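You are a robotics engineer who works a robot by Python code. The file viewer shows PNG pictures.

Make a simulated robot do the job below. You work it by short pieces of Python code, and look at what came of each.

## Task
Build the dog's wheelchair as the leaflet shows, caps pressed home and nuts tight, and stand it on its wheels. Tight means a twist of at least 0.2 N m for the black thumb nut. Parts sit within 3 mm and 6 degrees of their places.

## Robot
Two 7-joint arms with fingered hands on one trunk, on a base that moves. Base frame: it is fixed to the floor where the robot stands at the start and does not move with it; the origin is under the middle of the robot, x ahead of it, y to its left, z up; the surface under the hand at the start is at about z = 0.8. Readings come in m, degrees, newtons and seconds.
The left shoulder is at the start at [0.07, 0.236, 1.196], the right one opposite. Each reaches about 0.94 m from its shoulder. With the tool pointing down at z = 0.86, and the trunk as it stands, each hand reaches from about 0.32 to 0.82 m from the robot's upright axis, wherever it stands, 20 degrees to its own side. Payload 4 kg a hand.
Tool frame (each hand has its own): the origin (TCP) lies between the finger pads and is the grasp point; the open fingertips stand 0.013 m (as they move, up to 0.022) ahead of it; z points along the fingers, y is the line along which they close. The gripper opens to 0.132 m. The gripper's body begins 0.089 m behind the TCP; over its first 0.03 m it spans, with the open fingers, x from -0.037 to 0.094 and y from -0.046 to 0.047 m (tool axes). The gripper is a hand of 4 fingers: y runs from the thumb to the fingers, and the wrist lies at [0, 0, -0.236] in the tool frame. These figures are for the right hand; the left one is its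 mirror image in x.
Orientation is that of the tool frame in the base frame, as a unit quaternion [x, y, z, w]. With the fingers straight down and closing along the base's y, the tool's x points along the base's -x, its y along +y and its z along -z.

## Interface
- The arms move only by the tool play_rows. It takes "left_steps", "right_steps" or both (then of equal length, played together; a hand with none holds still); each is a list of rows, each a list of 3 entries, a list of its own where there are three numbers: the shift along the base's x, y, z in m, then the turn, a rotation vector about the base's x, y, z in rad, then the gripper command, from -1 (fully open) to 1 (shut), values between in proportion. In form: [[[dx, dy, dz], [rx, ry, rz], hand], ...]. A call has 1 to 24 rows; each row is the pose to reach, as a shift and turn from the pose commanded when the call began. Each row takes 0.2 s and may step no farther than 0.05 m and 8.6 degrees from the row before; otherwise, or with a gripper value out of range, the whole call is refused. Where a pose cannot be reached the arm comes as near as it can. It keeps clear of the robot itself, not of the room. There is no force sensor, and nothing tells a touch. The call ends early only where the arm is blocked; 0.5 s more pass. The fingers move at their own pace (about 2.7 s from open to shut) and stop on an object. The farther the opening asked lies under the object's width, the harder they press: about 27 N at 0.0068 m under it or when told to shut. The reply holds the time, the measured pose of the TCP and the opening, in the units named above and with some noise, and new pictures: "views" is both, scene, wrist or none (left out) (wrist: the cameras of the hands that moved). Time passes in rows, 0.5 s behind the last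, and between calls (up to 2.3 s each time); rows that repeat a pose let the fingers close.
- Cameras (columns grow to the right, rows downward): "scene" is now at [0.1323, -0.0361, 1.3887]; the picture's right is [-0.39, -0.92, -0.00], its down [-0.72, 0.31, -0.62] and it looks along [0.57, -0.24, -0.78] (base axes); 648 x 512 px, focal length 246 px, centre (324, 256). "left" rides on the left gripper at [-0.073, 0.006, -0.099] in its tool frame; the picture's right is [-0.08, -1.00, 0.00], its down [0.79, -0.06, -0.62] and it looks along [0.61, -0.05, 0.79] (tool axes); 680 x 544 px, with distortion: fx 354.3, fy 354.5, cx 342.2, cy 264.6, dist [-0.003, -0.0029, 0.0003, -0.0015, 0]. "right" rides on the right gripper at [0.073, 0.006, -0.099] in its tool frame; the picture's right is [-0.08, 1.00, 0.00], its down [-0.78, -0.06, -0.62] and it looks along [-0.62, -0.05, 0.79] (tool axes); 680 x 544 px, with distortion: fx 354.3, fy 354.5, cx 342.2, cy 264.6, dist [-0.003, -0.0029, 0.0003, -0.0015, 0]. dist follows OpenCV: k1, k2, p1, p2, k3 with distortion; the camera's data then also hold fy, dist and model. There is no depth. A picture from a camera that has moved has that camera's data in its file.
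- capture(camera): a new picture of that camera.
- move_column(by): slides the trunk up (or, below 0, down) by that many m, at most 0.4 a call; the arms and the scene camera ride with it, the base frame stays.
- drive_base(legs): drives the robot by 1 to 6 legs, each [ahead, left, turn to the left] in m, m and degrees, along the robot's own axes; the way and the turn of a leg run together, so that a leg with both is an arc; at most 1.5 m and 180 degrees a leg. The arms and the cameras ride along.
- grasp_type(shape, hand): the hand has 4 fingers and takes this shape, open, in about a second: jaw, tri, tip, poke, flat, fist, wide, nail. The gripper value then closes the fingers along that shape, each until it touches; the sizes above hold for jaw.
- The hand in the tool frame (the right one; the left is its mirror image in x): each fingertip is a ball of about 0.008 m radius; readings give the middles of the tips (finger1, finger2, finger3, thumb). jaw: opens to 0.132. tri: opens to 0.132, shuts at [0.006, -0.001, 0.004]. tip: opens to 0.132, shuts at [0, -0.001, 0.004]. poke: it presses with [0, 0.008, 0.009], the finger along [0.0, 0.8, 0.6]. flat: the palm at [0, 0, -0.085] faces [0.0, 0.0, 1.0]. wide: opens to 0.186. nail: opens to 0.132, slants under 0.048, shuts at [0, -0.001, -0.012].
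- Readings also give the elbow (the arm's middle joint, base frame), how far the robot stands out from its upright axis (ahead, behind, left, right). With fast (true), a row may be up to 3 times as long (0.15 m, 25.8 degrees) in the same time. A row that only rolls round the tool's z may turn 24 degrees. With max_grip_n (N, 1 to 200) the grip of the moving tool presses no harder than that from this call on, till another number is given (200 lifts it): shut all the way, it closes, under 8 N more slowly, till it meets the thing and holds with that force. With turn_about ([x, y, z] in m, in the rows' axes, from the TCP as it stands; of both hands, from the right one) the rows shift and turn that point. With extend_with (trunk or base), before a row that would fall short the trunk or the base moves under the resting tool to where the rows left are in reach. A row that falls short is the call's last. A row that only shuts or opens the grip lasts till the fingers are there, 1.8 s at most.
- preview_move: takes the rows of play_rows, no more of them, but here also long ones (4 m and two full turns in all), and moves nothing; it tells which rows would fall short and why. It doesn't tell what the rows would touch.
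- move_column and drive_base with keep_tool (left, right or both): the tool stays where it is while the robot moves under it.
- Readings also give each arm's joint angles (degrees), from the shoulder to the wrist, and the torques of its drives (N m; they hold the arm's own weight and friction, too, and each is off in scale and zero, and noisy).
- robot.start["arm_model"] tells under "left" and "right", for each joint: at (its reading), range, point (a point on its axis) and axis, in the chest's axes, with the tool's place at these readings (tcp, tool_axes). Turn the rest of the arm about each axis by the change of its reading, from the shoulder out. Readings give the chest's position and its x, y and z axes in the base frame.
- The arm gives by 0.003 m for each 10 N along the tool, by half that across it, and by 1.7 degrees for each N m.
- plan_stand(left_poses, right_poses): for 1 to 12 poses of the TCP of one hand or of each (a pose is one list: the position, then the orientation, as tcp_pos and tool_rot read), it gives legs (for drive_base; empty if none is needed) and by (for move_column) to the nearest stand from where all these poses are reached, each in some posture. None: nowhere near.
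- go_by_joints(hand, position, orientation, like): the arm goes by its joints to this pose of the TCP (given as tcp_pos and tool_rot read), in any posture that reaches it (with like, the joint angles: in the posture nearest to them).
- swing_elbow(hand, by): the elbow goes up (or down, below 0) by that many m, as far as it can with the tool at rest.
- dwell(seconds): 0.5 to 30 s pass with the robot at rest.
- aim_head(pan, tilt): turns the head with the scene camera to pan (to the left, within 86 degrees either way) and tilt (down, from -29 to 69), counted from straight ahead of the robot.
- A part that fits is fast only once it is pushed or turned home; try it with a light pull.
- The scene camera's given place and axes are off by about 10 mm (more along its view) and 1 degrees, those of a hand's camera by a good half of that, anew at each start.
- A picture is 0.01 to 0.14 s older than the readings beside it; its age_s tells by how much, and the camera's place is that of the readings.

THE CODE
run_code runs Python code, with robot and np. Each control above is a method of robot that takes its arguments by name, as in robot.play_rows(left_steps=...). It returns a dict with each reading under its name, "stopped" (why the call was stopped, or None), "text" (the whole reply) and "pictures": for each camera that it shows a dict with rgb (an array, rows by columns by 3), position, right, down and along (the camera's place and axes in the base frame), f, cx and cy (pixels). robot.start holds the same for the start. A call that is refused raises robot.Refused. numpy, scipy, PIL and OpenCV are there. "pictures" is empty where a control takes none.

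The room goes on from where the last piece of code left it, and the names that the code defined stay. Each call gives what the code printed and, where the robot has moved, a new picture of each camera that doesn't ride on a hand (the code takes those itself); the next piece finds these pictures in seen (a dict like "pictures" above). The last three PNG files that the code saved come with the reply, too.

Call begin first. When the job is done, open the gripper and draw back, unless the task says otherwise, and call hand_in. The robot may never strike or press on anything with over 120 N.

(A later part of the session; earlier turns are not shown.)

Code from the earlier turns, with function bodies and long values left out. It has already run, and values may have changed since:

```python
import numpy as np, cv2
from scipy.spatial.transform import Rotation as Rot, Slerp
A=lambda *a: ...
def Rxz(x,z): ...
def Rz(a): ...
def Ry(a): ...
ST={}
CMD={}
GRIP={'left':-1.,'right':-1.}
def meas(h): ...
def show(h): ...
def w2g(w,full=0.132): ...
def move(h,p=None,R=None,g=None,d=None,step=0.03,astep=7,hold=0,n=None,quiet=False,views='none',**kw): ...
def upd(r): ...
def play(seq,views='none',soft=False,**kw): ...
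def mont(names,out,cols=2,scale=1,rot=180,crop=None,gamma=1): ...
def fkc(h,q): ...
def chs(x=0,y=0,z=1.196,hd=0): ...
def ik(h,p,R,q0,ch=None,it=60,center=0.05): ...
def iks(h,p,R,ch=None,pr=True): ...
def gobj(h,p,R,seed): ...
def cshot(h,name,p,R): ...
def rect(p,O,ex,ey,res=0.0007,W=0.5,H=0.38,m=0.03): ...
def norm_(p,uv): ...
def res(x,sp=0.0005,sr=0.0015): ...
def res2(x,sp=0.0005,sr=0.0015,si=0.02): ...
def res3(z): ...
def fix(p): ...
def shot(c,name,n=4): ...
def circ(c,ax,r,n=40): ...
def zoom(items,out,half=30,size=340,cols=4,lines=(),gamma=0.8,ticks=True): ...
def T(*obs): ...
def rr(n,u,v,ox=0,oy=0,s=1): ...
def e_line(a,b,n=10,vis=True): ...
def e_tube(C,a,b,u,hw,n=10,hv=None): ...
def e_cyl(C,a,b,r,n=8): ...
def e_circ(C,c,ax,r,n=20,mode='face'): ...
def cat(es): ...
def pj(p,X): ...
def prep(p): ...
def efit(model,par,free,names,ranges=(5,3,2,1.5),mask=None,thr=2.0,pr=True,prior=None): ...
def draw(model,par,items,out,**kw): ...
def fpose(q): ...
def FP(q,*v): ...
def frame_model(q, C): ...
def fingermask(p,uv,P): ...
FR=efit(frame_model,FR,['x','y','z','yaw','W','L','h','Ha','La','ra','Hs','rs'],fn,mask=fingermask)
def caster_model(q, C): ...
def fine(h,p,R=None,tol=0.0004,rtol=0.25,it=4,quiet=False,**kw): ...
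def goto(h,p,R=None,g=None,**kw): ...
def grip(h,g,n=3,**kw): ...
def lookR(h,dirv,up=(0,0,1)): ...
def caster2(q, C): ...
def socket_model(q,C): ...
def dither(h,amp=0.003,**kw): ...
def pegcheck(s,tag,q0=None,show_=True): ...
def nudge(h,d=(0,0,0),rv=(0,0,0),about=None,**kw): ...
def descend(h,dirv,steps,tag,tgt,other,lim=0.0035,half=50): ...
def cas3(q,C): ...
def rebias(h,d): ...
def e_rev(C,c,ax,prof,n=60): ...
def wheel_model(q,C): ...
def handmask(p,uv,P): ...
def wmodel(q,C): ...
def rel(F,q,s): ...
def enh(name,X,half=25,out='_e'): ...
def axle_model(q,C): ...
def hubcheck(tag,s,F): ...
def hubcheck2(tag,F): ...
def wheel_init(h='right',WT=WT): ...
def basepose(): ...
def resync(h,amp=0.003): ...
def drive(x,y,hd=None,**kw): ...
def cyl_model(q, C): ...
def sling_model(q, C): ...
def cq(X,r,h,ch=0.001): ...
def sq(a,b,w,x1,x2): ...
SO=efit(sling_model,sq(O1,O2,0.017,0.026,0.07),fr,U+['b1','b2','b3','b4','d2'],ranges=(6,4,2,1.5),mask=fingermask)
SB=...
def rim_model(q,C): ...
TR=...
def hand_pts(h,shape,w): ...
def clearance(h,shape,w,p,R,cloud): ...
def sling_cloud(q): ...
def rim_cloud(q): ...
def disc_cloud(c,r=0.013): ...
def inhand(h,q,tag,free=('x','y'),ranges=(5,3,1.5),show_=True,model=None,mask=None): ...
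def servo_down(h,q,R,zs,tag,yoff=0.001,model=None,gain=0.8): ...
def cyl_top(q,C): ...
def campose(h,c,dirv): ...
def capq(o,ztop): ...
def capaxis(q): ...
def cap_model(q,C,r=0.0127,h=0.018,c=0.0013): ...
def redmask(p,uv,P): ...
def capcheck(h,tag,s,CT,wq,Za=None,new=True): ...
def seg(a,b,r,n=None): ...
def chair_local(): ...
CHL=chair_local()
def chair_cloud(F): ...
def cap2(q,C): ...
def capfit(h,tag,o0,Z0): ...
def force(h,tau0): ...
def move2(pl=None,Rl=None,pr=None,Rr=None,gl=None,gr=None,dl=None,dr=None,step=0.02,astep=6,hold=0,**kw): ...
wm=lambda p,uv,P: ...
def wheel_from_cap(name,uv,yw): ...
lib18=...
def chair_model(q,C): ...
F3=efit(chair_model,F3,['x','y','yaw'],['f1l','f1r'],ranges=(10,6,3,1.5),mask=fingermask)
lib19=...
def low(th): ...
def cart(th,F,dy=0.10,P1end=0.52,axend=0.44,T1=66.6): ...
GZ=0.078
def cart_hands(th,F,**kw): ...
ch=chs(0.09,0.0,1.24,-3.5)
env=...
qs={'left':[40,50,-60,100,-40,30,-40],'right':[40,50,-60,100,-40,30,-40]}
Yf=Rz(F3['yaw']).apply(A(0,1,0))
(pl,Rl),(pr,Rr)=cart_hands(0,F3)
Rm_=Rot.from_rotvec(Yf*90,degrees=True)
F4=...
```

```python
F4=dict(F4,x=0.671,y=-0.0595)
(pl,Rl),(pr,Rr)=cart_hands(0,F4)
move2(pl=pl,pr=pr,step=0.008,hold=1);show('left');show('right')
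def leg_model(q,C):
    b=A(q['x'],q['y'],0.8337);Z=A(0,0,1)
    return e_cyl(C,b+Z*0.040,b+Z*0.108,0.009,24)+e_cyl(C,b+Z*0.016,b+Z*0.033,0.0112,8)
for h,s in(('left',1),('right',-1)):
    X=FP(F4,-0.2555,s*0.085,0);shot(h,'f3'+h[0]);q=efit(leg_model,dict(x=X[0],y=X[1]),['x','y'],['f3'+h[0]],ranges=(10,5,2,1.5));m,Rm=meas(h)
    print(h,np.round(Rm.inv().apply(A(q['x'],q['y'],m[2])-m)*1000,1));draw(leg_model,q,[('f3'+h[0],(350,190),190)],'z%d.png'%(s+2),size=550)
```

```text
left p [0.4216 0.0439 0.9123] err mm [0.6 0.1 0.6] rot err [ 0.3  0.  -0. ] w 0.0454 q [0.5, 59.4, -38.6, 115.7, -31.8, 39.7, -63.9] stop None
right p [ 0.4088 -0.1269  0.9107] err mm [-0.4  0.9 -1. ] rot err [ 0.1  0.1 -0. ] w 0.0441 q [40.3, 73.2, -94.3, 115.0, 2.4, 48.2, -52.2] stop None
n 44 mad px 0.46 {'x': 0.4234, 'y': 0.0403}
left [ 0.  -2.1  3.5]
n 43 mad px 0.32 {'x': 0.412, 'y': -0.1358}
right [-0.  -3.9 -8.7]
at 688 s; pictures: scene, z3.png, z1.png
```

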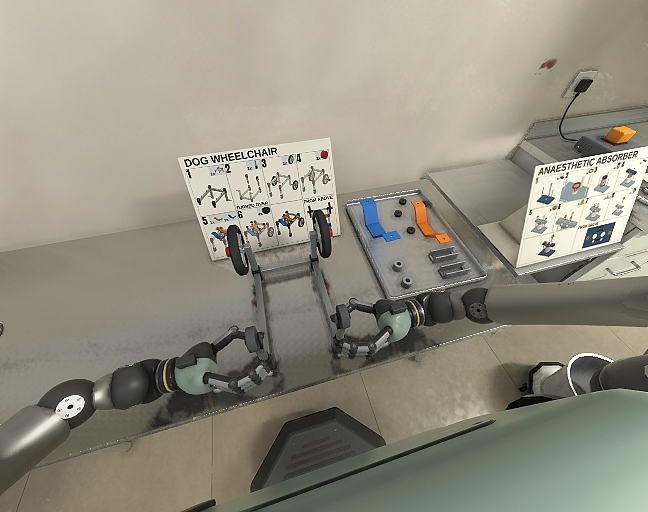

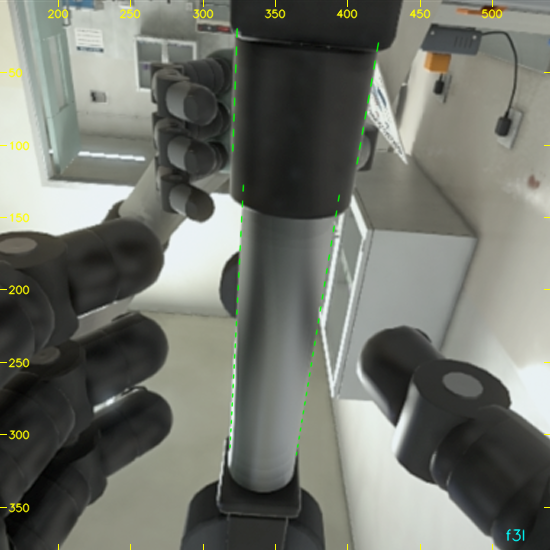

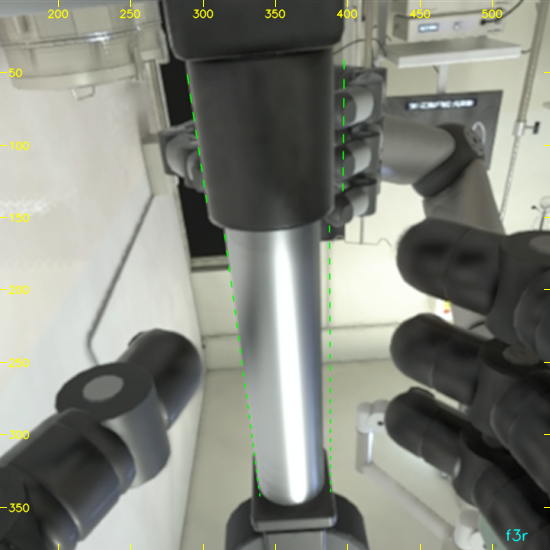

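```python
F4=dict(F4,x=F4['x']+0.0012,y=F4['y']-0.002)
(pl,Rl),(pr,Rr)=cart_hands(0,F4)
move2(pl=pl,pr=pr,step=0.002,hold=1)
move2(gl=1,gr=1,hold=4,max_grip_n=22)
print(ST['left_fingertips'],ST['left_gripper_width']);print(ST['right_fingertips'],ST['right_gripper_width'])
t0={h:ST[h+'_joint torques'] for h in('left','right')}
shot('left','g0l',2);shot('right','g0r',2)
CK=dict(axend=0.435)
def tip_to(a,b,dth=1.5):
    n=int(np.ceil(abs(b-a)/dth));seq={'left':[],'right':[]}
    for th in list(np.linspace(a,b,n+1)[1:])+[b]:
        H=cart_hands(th,F4,**CK);seq['left'].append((*H[0],1));seq['right'].append((*H[1],1))
    play(seq)
    for h in seq: show(h);print('   F',np.round(force(h,t0[h])),'j7',ST[h+'_joint torques'][6],ST[h+'_fingertips'])
    shot('left','g1l',2);shot('right','g1r',2)
    zoom([(n,(350,190),190) for n in('g0l','g1l','g0r','g1r')],'z1.png',size=380)
tip_to(0,12,1.0)
```

```text
[[-0.0234, 0.0121, 0.0046], [-0.0004, 0.0115, 0.0051], [0.023, 0.0124, 0.0054], [-0.0001, -0.0155, 0.0032]] 0.0133
[[0.0229, 0.0122, 0.005], [0.0, 0.0123, 0.0048], [-0.0226, 0.0126, 0.0053], [-0.0012, -0.0159, 0.0035]] 0.0133
left p [0.4218 0.0561 0.9658] err mm [-1.1 -1.7  0.3] rot err [-0.1  0.   0.2] w 0.0131 q [-3.7, 64.8, -30.5, 123.4, -28.6, 39.8, -44.0] stop None
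   F [-2.  6.  1.] j7 0.16 [[-0.0234, 0.0121, 0.0046], [-0.0004, 0.0115, 0.0051], [0.023, 0.0124, 0.0054], [-0.0001, -0.0155, 0.0032]]
right p [ 0.41   -0.1116  0.9646] err mm [-1.2  2.2 -0.9] rot err [-0.2  0.5  0.1] w 0.0135 q [42.0, 77.4, -90.0, 123.9, 0.1, 43.2, -35.8] stop None
   F [ 2. -1.  3.] j7 0.13 [[0.0229, 0.0122, 0.005], [0.0, 0.0123, 0.0048], [-0.0226, 0.0126, 0.0053], [0.0002, -0.015, 0.0025]]
at 694 s; pictures: scene, z1.png
```

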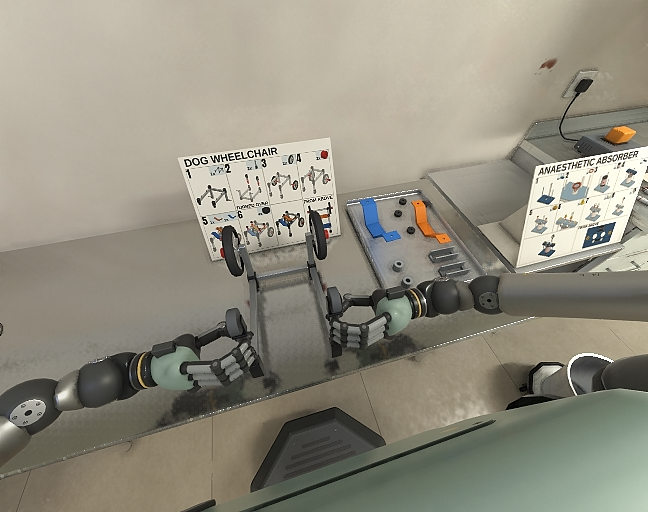

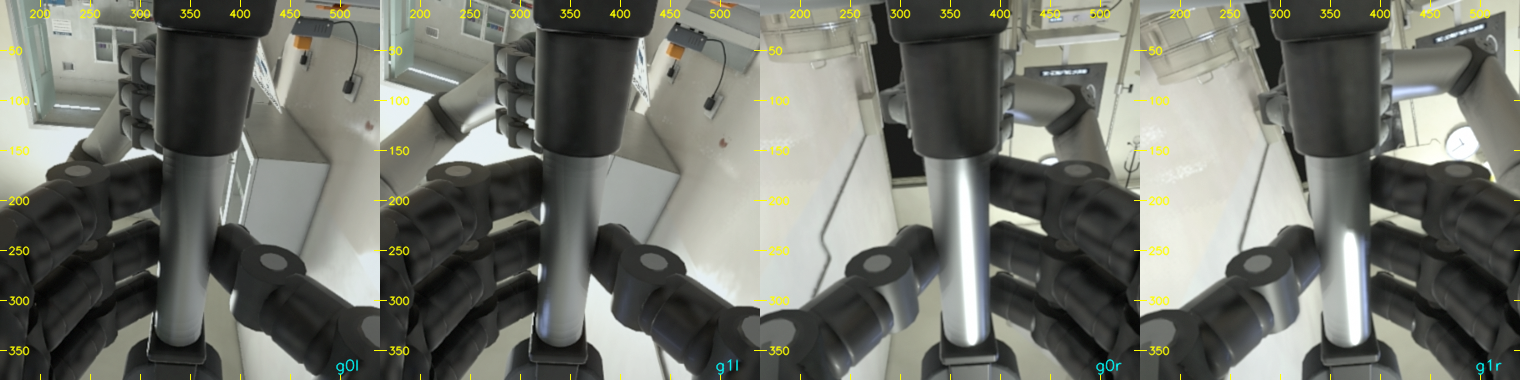

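```python
tip_to(12,45,1.3)
```

```text
left p [0.474  0.0974 1.0695] err mm [ 0.8 -1.1 -0.5] rot err [-0.3 -0.1 -0.2] w 0.013 q [-3.2, 71.4, -13.4, 126.5, -26.8, 46.4, 7.5] stop None
   F [-0. 13.  1.] j7 0.14 [[-0.0225, 0.012, 0.0036], [-0.0003, 0.0115, 0.0046], [0.0228, 0.0111, 0.0045], [-0.0001, -0.0155, 0.0032]]
right p [ 0.4628 -0.0699  1.0678] err mm [ 1.3  3.2 -2.2] rot err [ 0.3 -0.1  0.3] w 0.0133 q [53.1, 74.9, -82.5, 130.7, -2.0, 34.3, 13.9] stop None
   F [7. 7. 4.] j7 0.1 [[0.0229, 0.0122, 0.005], [0.0, 0.0123, 0.0048], [-0.0226, 0.0126, 0.0053], [-0.0002, -0.0159, 0.0027]]
at 700 s; pictures: scene, z1.png
```

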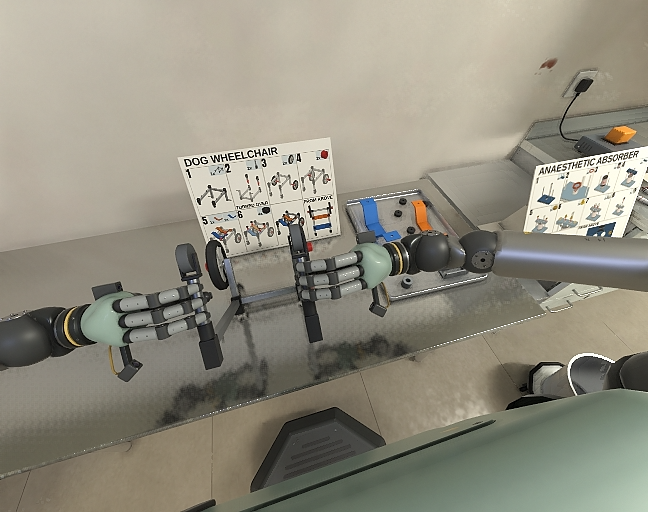

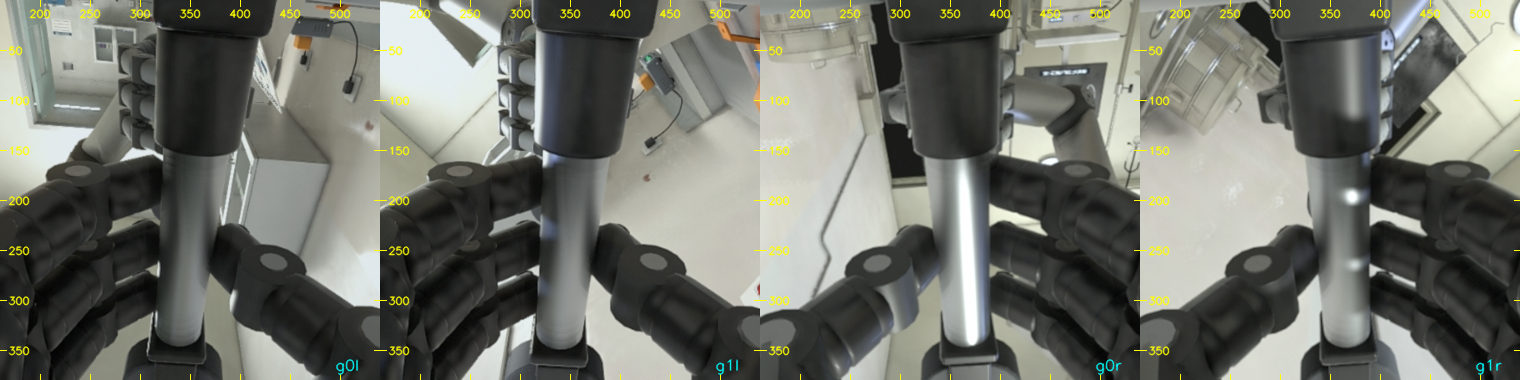

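```python
tip_to(45,100,1.4)
```

```text
left p [0.6081 0.1269 1.1262] err mm [ 1.4 -2.5 -1. ] rot err [-0.1 -0.3 -0.1] w 0.0118 q [31.8, 57.8, -22.4, 102.3, -52.7, 51.9, 59.6] stop None
   F [5. 8. 9.] j7 0.31 [[-0.0227, 0.0087, 0.004], [-0.0002, 0.0104, 0.0038], [0.0233, 0.0112, 0.004], [0.0001, -0.0157, 0.004]]
right p [ 0.5966 -0.0393  1.1252] err mm [ 1.6  2.9 -2. ] rot err [ 0.1 -0.3 -0.2] w 0.0126 q [61.2, 57.5, -71.3, 112.3, -11.9, 35.5, 79.7] stop None
   F [ 9.  7. 11.] j7 0.27 [[0.023, 0.0106, 0.0052], [0.0, 0.0123, 0.0048], [-0.0232, 0.0135, 0.005], [-0.0002, -0.0159, 0.0027]]
at 709 s; pictures: scene, z1.png
```

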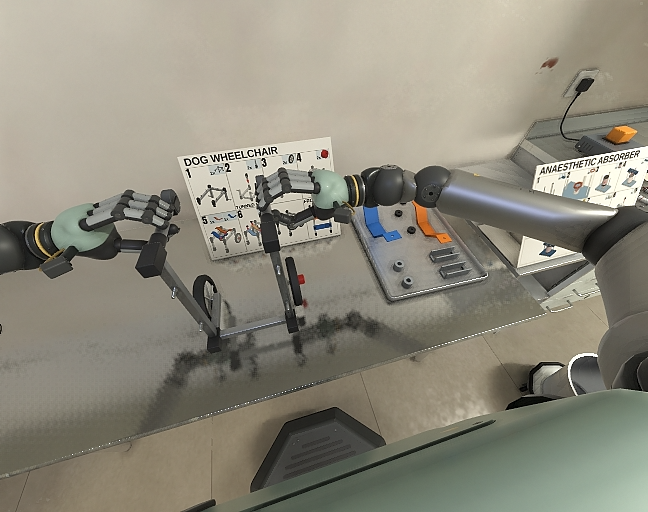

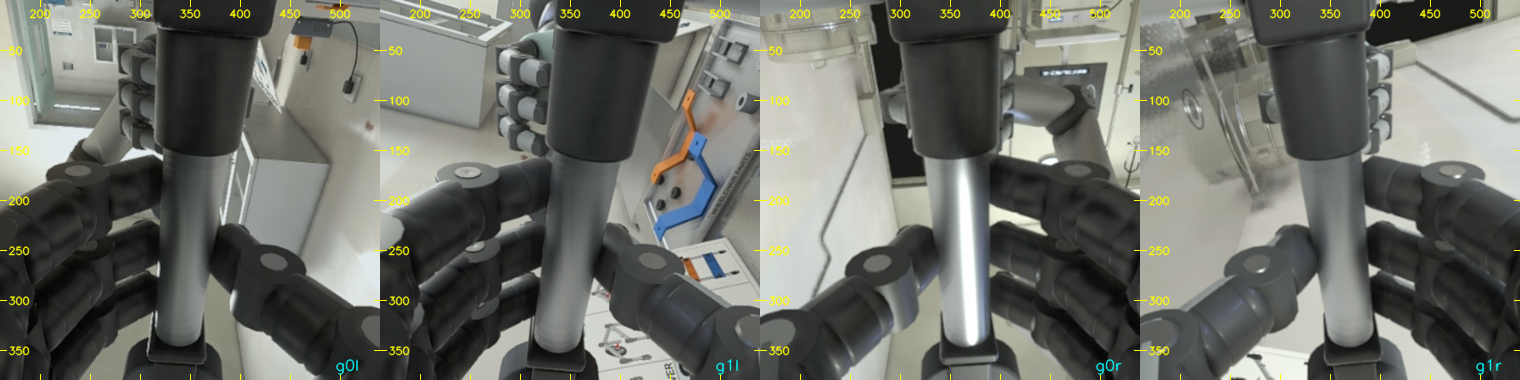

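```python
import inspect
tip_to(100,135,1.3)
```

```text
left p [0.681  0.1215 1.0669] err mm [ 0.5 -2.9 -0.4] rot err [-0.3 -0.1 -0.2] w 0.0115 q [47.7, 47.3, -37.9, 76.3, -67.3, 54.8, 73.1] stop None
   F [8. 5. 9.] j7 0.19 [[-0.0228, 0.0095, 0.0033], [-0.0002, 0.0104, 0.0038], [0.0233, 0.0112, 0.0028], [0.0, -0.014, 0.0037]]
right p [ 0.6704 -0.0443  1.0671] err mm [ 1.7  2.9 -0.2] rot err [ 0.1  0.1 -0.2] w 0.0121 q [59.0, 46.7, -70.0, 92.2, -18.6, 44.2, 105.3] stop None
   F [8. 4. 9.] j7 0.09 [[0.0226, 0.0115, 0.005], [0.0, 0.0123, 0.0048], [-0.0232, 0.0135, 0.005], [-0.0002, -0.0159, 0.0027]]
at 716 s; pictures: scene, z1.png
```

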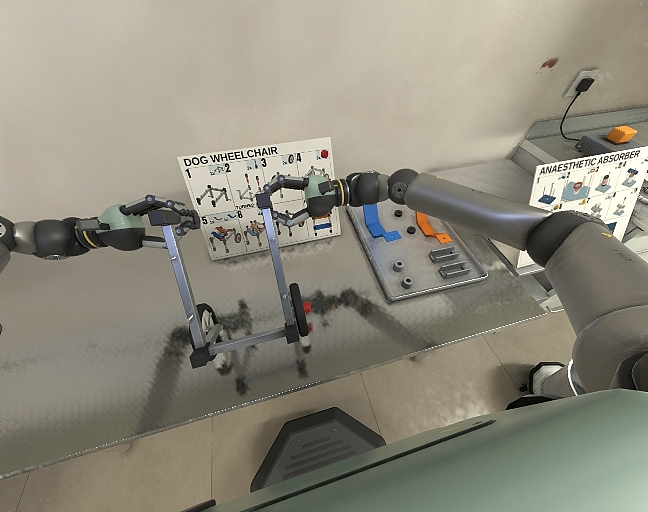

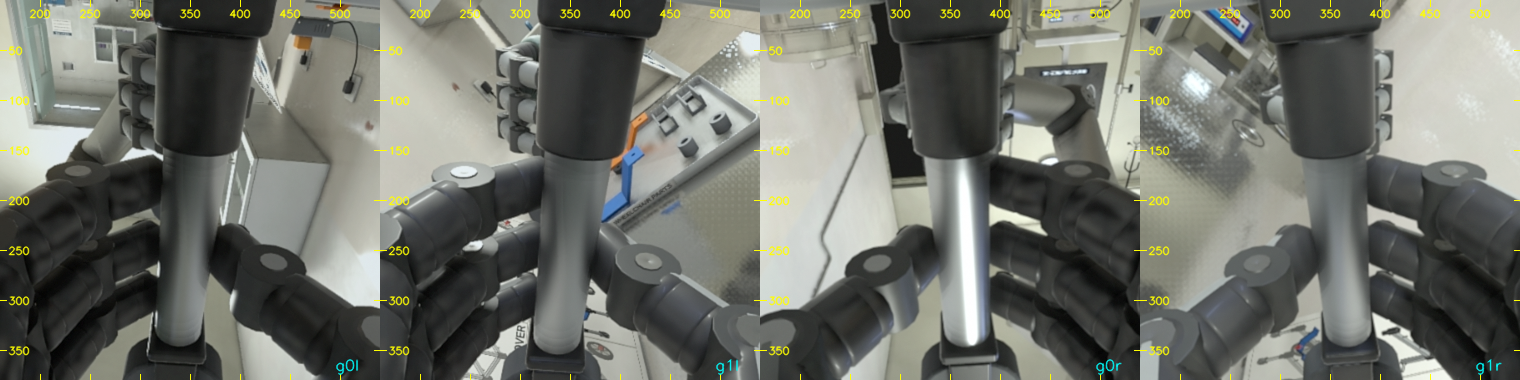

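```python
tip_to(135,170,1.3)
```

```text
left p [0.6974 0.1204 0.9354] err mm [ 1.7 -2.9 -1.8] rot err [-0.2 -0.2 -0.1] w 0.0109 q [56.9, 38.3, -67.3, 49.0, -67.0, 70.7, 85.4] stop None
   F [11.  3.  7.] j7 0.1 [[-0.0228, 0.0095, 0.0033], [-0.0002, 0.0104, 0.0038], [0.0229, 0.0102, 0.0034], [0.0, -0.014, 0.0037]]
right p [ 0.6849 -0.0452  0.9366] err mm [ 1.   3.1 -0.6] rot err [0.2 0.2 0. ] w 0.0124 q [51.5, 36.5, -71.7, 72.0, -24.2, 53.1, 122.7] stop None
   F [9. 3. 7.] j7 0.0 [[0.0226, 0.0115, 0.005], [0.0, 0.0123, 0.0048], [-0.0232, 0.0135, 0.005], [-0.0002, -0.0159, 0.0027]]
at 722 s; pictures: scene, z1.png
```

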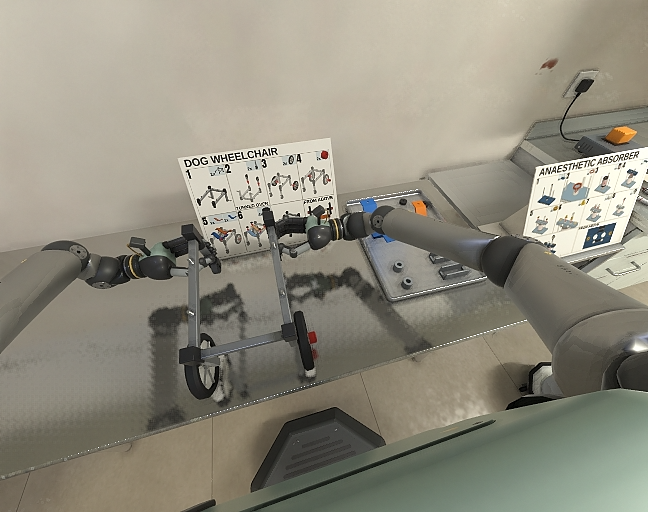

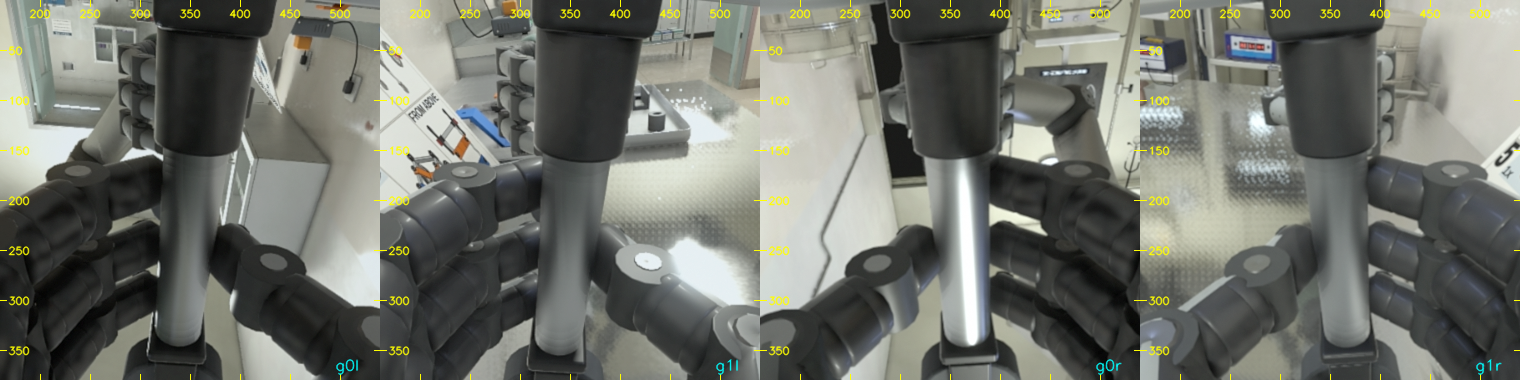

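```python
tip_to(170,177,0.7)
tip_to(177,179,0.5)
```

```text
left p [0.703  0.1188 0.9051] err mm [ 0.6 -4.1 -0.4] rot err [-0.  -0.1 -0.3] w 0.0108 q [60.3, 33.4, -79.7, 39.2, -61.9, 79.9, 91.3] stop None
   F [17. -0.  5.] j7 0.18 [[-0.0228, 0.0095, 0.0033], [-0.0002, 0.0104, 0.0038], [0.0229, 0.0102, 0.0034], [0.0, -0.014, 0.0037]]
right p [ 0.6916 -0.0445  0.9052] err mm [ 0.9  4.2 -0.3] rot err [ 0.2 -0.2 -0. ] w 0.0124 q [51.0, 32.8, -72.6, 64.2, -26.3, 56.6, 124.8] stop None
   F [9. 5. 8.] j7 -0.03 [[0.0226, 0.0115, 0.005], [0.0, 0.0123, 0.0048], [-0.0232, 0.0135, 0.005], [-0.0002, -0.0159, 0.0027]]
left p [0.705  0.1197 0.8948] err mm [ 1.3 -3.1 -1.5] rot err [-0.3 -0.3 -0.1] w 0.0109 q [60.1, 32.1, -81.7, 36.9, -60.1, 82.0, 93.2] stop None
   F [18. -2.  3.] j7 0.17 [[-0.0228, 0.0095, 0.0033], [-0.0002, 0.0104, 0.0038], [0.0229, 0.0102, 0.0034], [0.0, -0.014, 0.0037]]
right p [ 0.6926 -0.0446  0.8953] err mm [ 0.7  4.2 -1. ] rot err [ 0.1  0.3 -0.1] w 0.0124 q [50.8, 31.7, -72.8, 61.9, -27.1, 57.5, 125.6] stop None
   F [9. 5. 9.] j7 -0.01 [[0.0226, 0.0115, 0.005], [0.0, 0.0123, 0.0048], [-0.0232, 0.0135, 0.005], [-0.0002, -0.0159, 0.0027]]
at 726 s; pictures: scene, z1.png
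```

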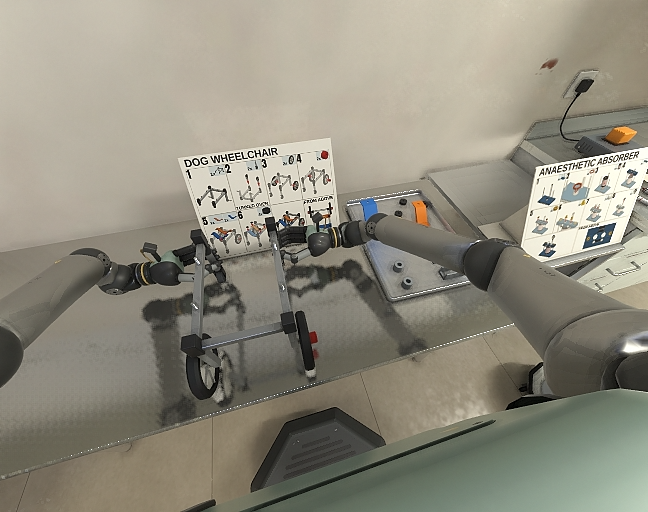

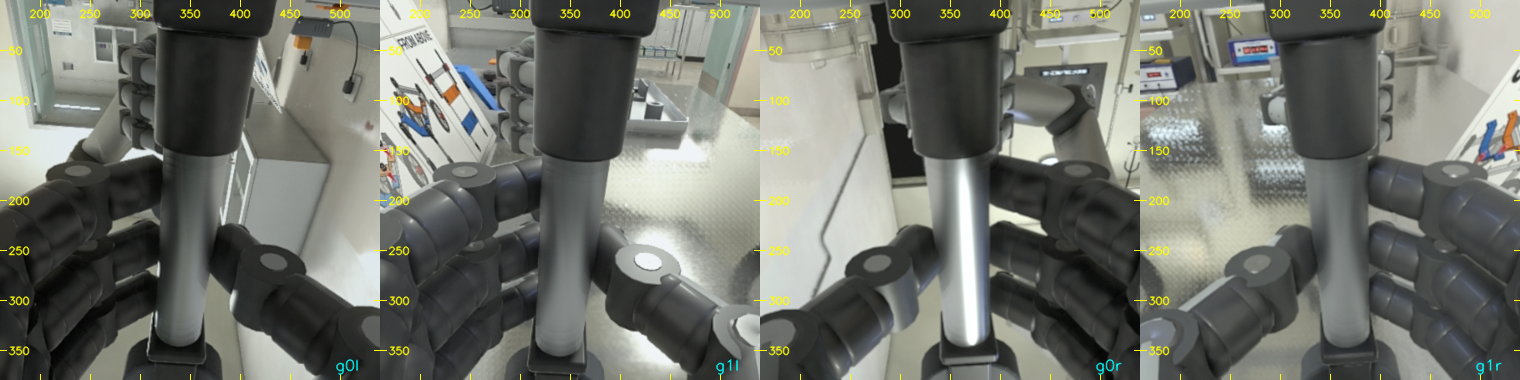

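```python
tip_to(179,180.0,0.4)
zoom([('g1l',(340,272),272),('g1r',(340,272),272)],'z2.png',size=700)
```

```text
left p [0.704  0.1184 0.8916] err mm [-0.2 -4.3 -0.1] rot err [-0.3 -0.2 -0.4] w 0.0109 q [60.5, 31.3, -83.9, 35.5, -58.5, 83.9, 95.1] stop None
   F [19. -1.  4.] j7 0.16 [[-0.0228, 0.0095, 0.0033], [-0.0002, 0.0104, 0.0038], [0.0229, 0.0102, 0.0034], [0.0, -0.014, 0.0037]]
right p [ 0.6931 -0.0449  0.8922] err mm [0.7 4.  0.5] rot err [ 0.1 -0.1 -0.1] w 0.0123 q [50.7, 31.2, -73.0, 60.8, -27.2, 58.2, 125.6] stop None
   F [9. 4. 6.] j7 -0.03 [[0.0226, 0.0115, 0.005], [0.0, 0.0123, 0.0048], [-0.0232, 0.0135, 0.005], [-0.0002, -0.0159, 0.0027]]
at 727 s; pictures: scene, z1.png, z2.png
```

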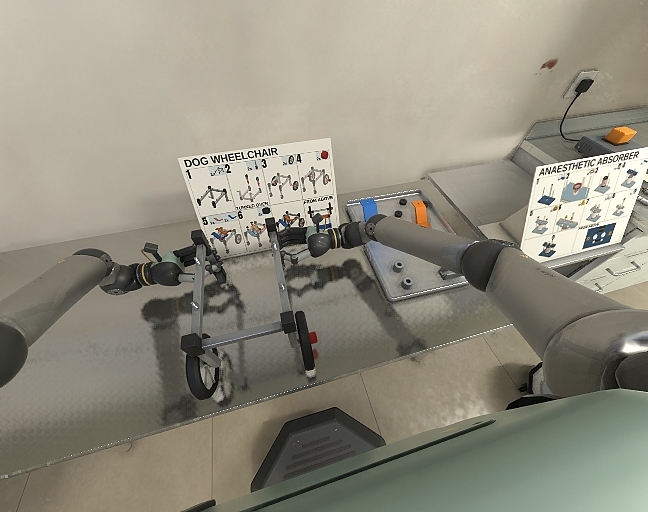

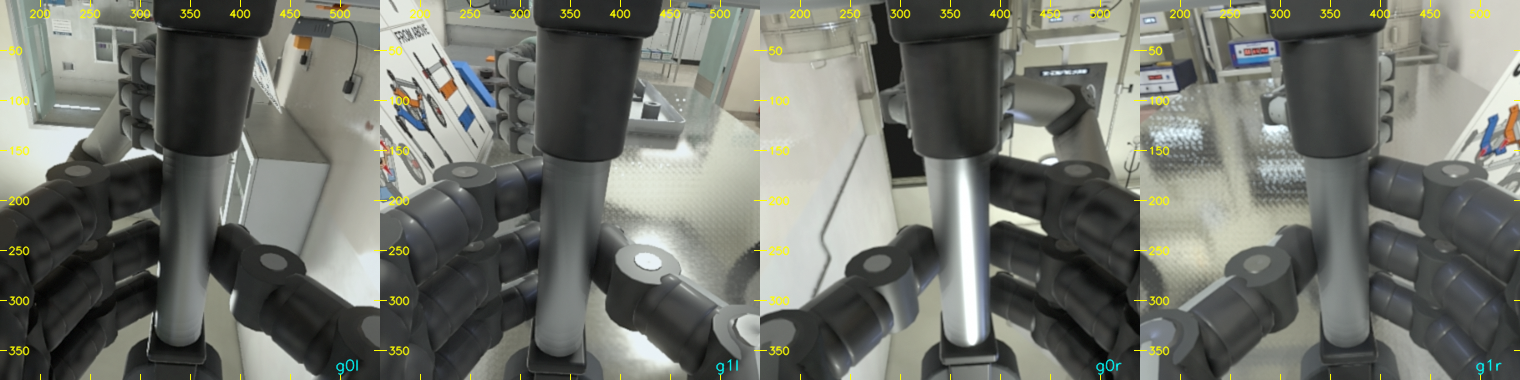

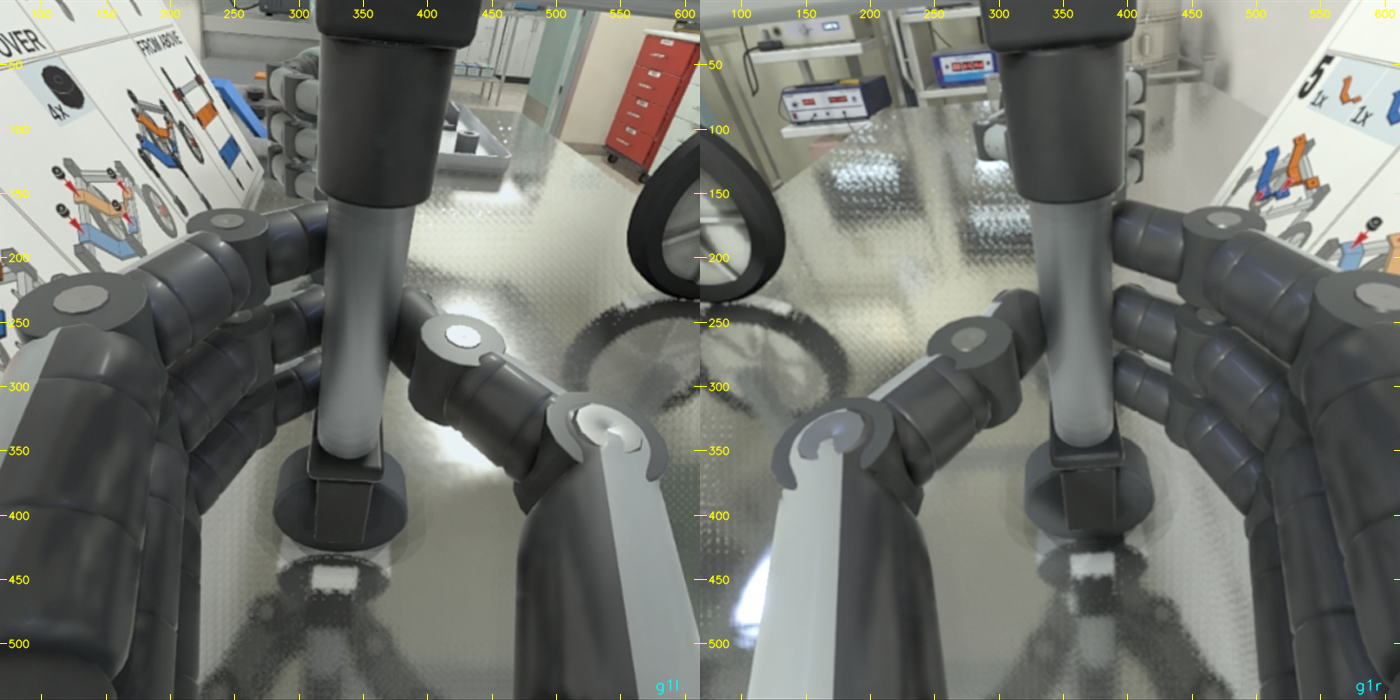

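```python
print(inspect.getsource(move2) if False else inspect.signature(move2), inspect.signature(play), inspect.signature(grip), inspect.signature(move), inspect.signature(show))
move2(dl=A([0,0,-0.001]),dr=A([0,0,-0.001]),gl=1,gr=1,hold=2)
for h in ('left','right'): show(h); print('   F',np.round(force(h,t0[h])))
g=w2g(0.04)
seq={h:[(CMD[h][0],CMD[h][1],g)]*7 for h in ('left','right')}
play(seq)
for h in ('left','right'): show(h); print('   F',np.round(force(h,t0[h])))
shot('left','g2l',2);shot('right','g2r',2)
zoom([('g2l',(340,272),272),('g2r',(340,272),272)],'z2.png',size=700)
```

```text
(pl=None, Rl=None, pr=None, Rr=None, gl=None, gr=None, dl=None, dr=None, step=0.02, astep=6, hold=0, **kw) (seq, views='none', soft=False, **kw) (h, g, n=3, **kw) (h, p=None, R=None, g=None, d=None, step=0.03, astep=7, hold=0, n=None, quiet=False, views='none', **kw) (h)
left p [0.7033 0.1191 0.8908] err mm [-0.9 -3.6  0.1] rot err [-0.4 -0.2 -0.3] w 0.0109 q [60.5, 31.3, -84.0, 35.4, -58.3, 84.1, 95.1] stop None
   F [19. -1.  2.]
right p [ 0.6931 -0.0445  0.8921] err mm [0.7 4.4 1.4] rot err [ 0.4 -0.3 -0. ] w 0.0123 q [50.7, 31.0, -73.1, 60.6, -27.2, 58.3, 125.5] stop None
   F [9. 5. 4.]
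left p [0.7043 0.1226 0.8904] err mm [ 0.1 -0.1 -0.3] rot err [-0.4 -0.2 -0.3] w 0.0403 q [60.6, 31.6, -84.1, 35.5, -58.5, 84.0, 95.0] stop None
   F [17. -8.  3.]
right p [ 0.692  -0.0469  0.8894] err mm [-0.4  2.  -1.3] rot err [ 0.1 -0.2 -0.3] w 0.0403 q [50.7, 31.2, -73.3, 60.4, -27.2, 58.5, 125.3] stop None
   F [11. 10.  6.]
at 731 s; pictures: scene, z2.png
```

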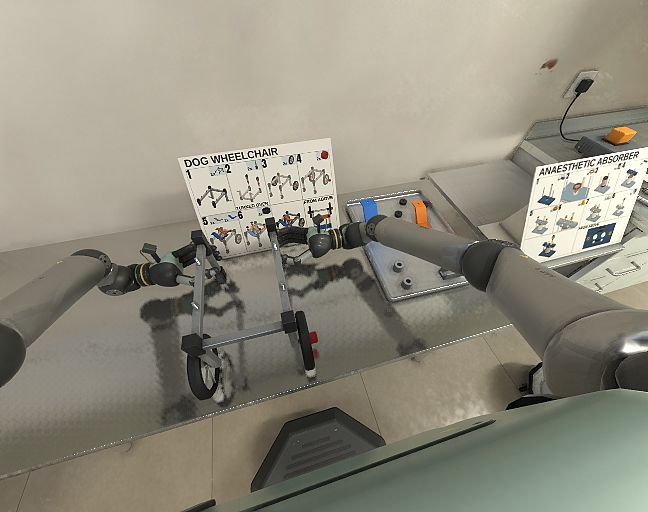

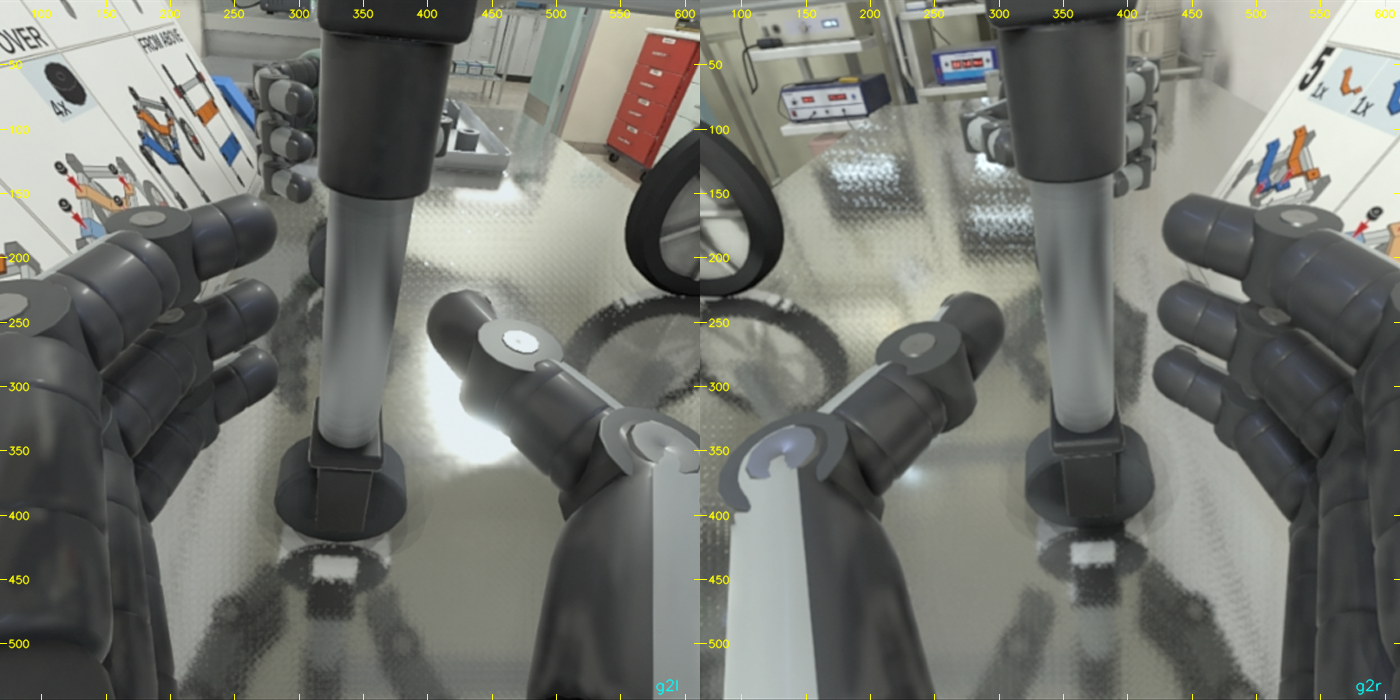

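```python
zl=CMD['left'][1][:,2];zr=CMD['right'][1][:,2]
print(zl,zr)
move2(dl=-0.045*zl+A([0,0,0.01]),dr=-0.045*zr+A([0,0,0.01]),step=0.008)
move2(dl=-0.03*zl+A([0,0,0.09]),dr=-0.03*zr+A([0,0,0.09]),step=0.02,hold=1)
for h in ('left','right'): show(h)
shot('left','u0l',2);shot('right','u0r',2);shot('scene','u0s',1)
zoom([('u0l',(340,272),272),('u0r',(340,272),272)],'z2.png',size=700)
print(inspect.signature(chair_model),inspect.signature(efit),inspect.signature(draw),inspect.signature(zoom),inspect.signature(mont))
```

```text
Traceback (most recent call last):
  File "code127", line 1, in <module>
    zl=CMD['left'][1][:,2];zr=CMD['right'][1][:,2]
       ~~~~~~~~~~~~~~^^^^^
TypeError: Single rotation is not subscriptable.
at 731 s; pictures: none, as the robot has not moved
```

```python
zl=CMD['left'][1].as_matrix()[:,2];zr=CMD['right'][1].as_matrix()[:,2]
print(zl,zr)
move2(dl=-0.045*zl+A([0,0,0.01]),dr=-0.045*zr+A([0,0,0.01]),step=0.008)
move2(dl=-0.03*zl+A([0,0,0.09]),dr=-0.03*zr+A([0,0,0.09]),step=0.02,hold=1)
for h in ('left','right'): show(h)
shot('left','u0l',2);shot('right','u0r',2);shot('scene','u0s',1)
zoom([('u0l',(340,272),272),('u0r',(340,272),272)],'z2.png',size=700)
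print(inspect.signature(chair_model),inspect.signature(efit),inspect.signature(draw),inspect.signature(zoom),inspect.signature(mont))
```

```text
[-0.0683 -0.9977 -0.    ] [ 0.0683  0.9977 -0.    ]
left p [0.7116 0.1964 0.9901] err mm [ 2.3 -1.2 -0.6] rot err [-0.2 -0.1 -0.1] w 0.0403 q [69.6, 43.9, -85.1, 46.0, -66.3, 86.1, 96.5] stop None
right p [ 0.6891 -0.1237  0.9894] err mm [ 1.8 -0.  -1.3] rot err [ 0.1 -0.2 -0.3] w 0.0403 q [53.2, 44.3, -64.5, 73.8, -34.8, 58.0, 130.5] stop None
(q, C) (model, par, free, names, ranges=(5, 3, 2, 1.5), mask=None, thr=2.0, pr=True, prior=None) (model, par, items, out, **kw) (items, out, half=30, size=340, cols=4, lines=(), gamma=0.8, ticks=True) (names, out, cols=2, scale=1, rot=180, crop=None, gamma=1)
at 734 s; pictures: scene, z2.png
```

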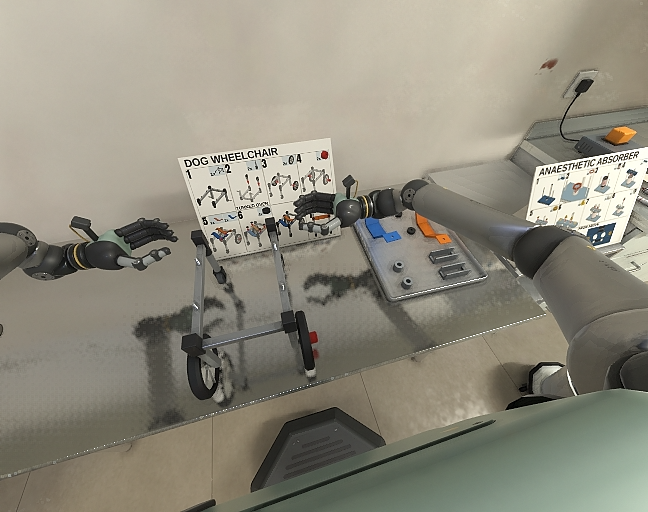

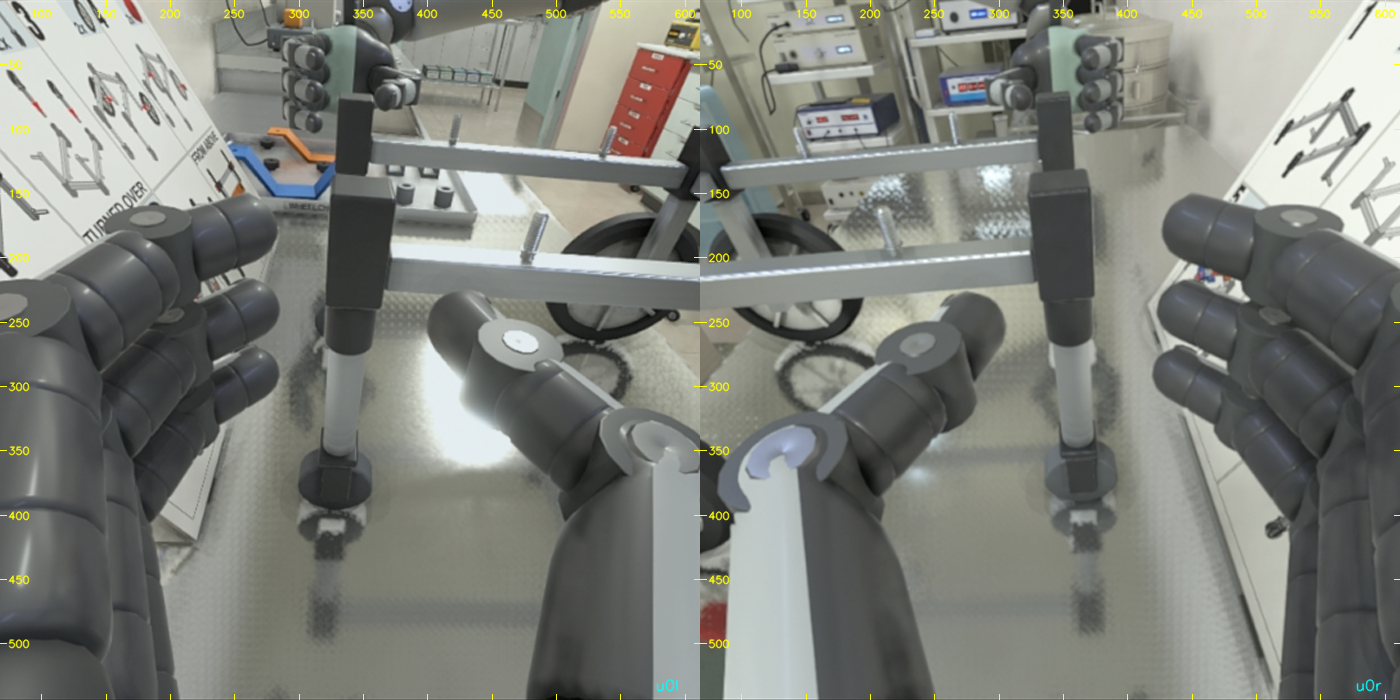

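```python
o,R=cart(180,F4,**CK);print(o,R.as_euler('xyz',degrees=True))
FU=dict(x=o[0],y=o[1],z=o[2],rx=0,ry=180,yaw=F4['yaw'])
FU=efit(chair_model,FU,['x','y','z','yaw'],['u0l','u0r'],ranges=(8,5,3,2),mask=fingermask)
draw(chair_model,FU,[('u0l',(400,220),280),('u0r',(280,220),280)],'z1.png',size=760)
zoom([('u0l',(483,185),35),('u0l',(421,100),35),('u0l',(541,110),35),('u0r',(215,180),35),('u0r',(265,100),35),('u0r',(145,110),35)],'z2.png',size=420,cols=3)
```

```text
[0.4424 0.0545 0.9697] [180.      0.    176.081]
n 290 mad px 0.55 {'x': 0.4421, 'y': 0.0568, 'z': 0.9693, 'yaw': -3.4653}
at 734 s; pictures: z1.png, z2.png
```

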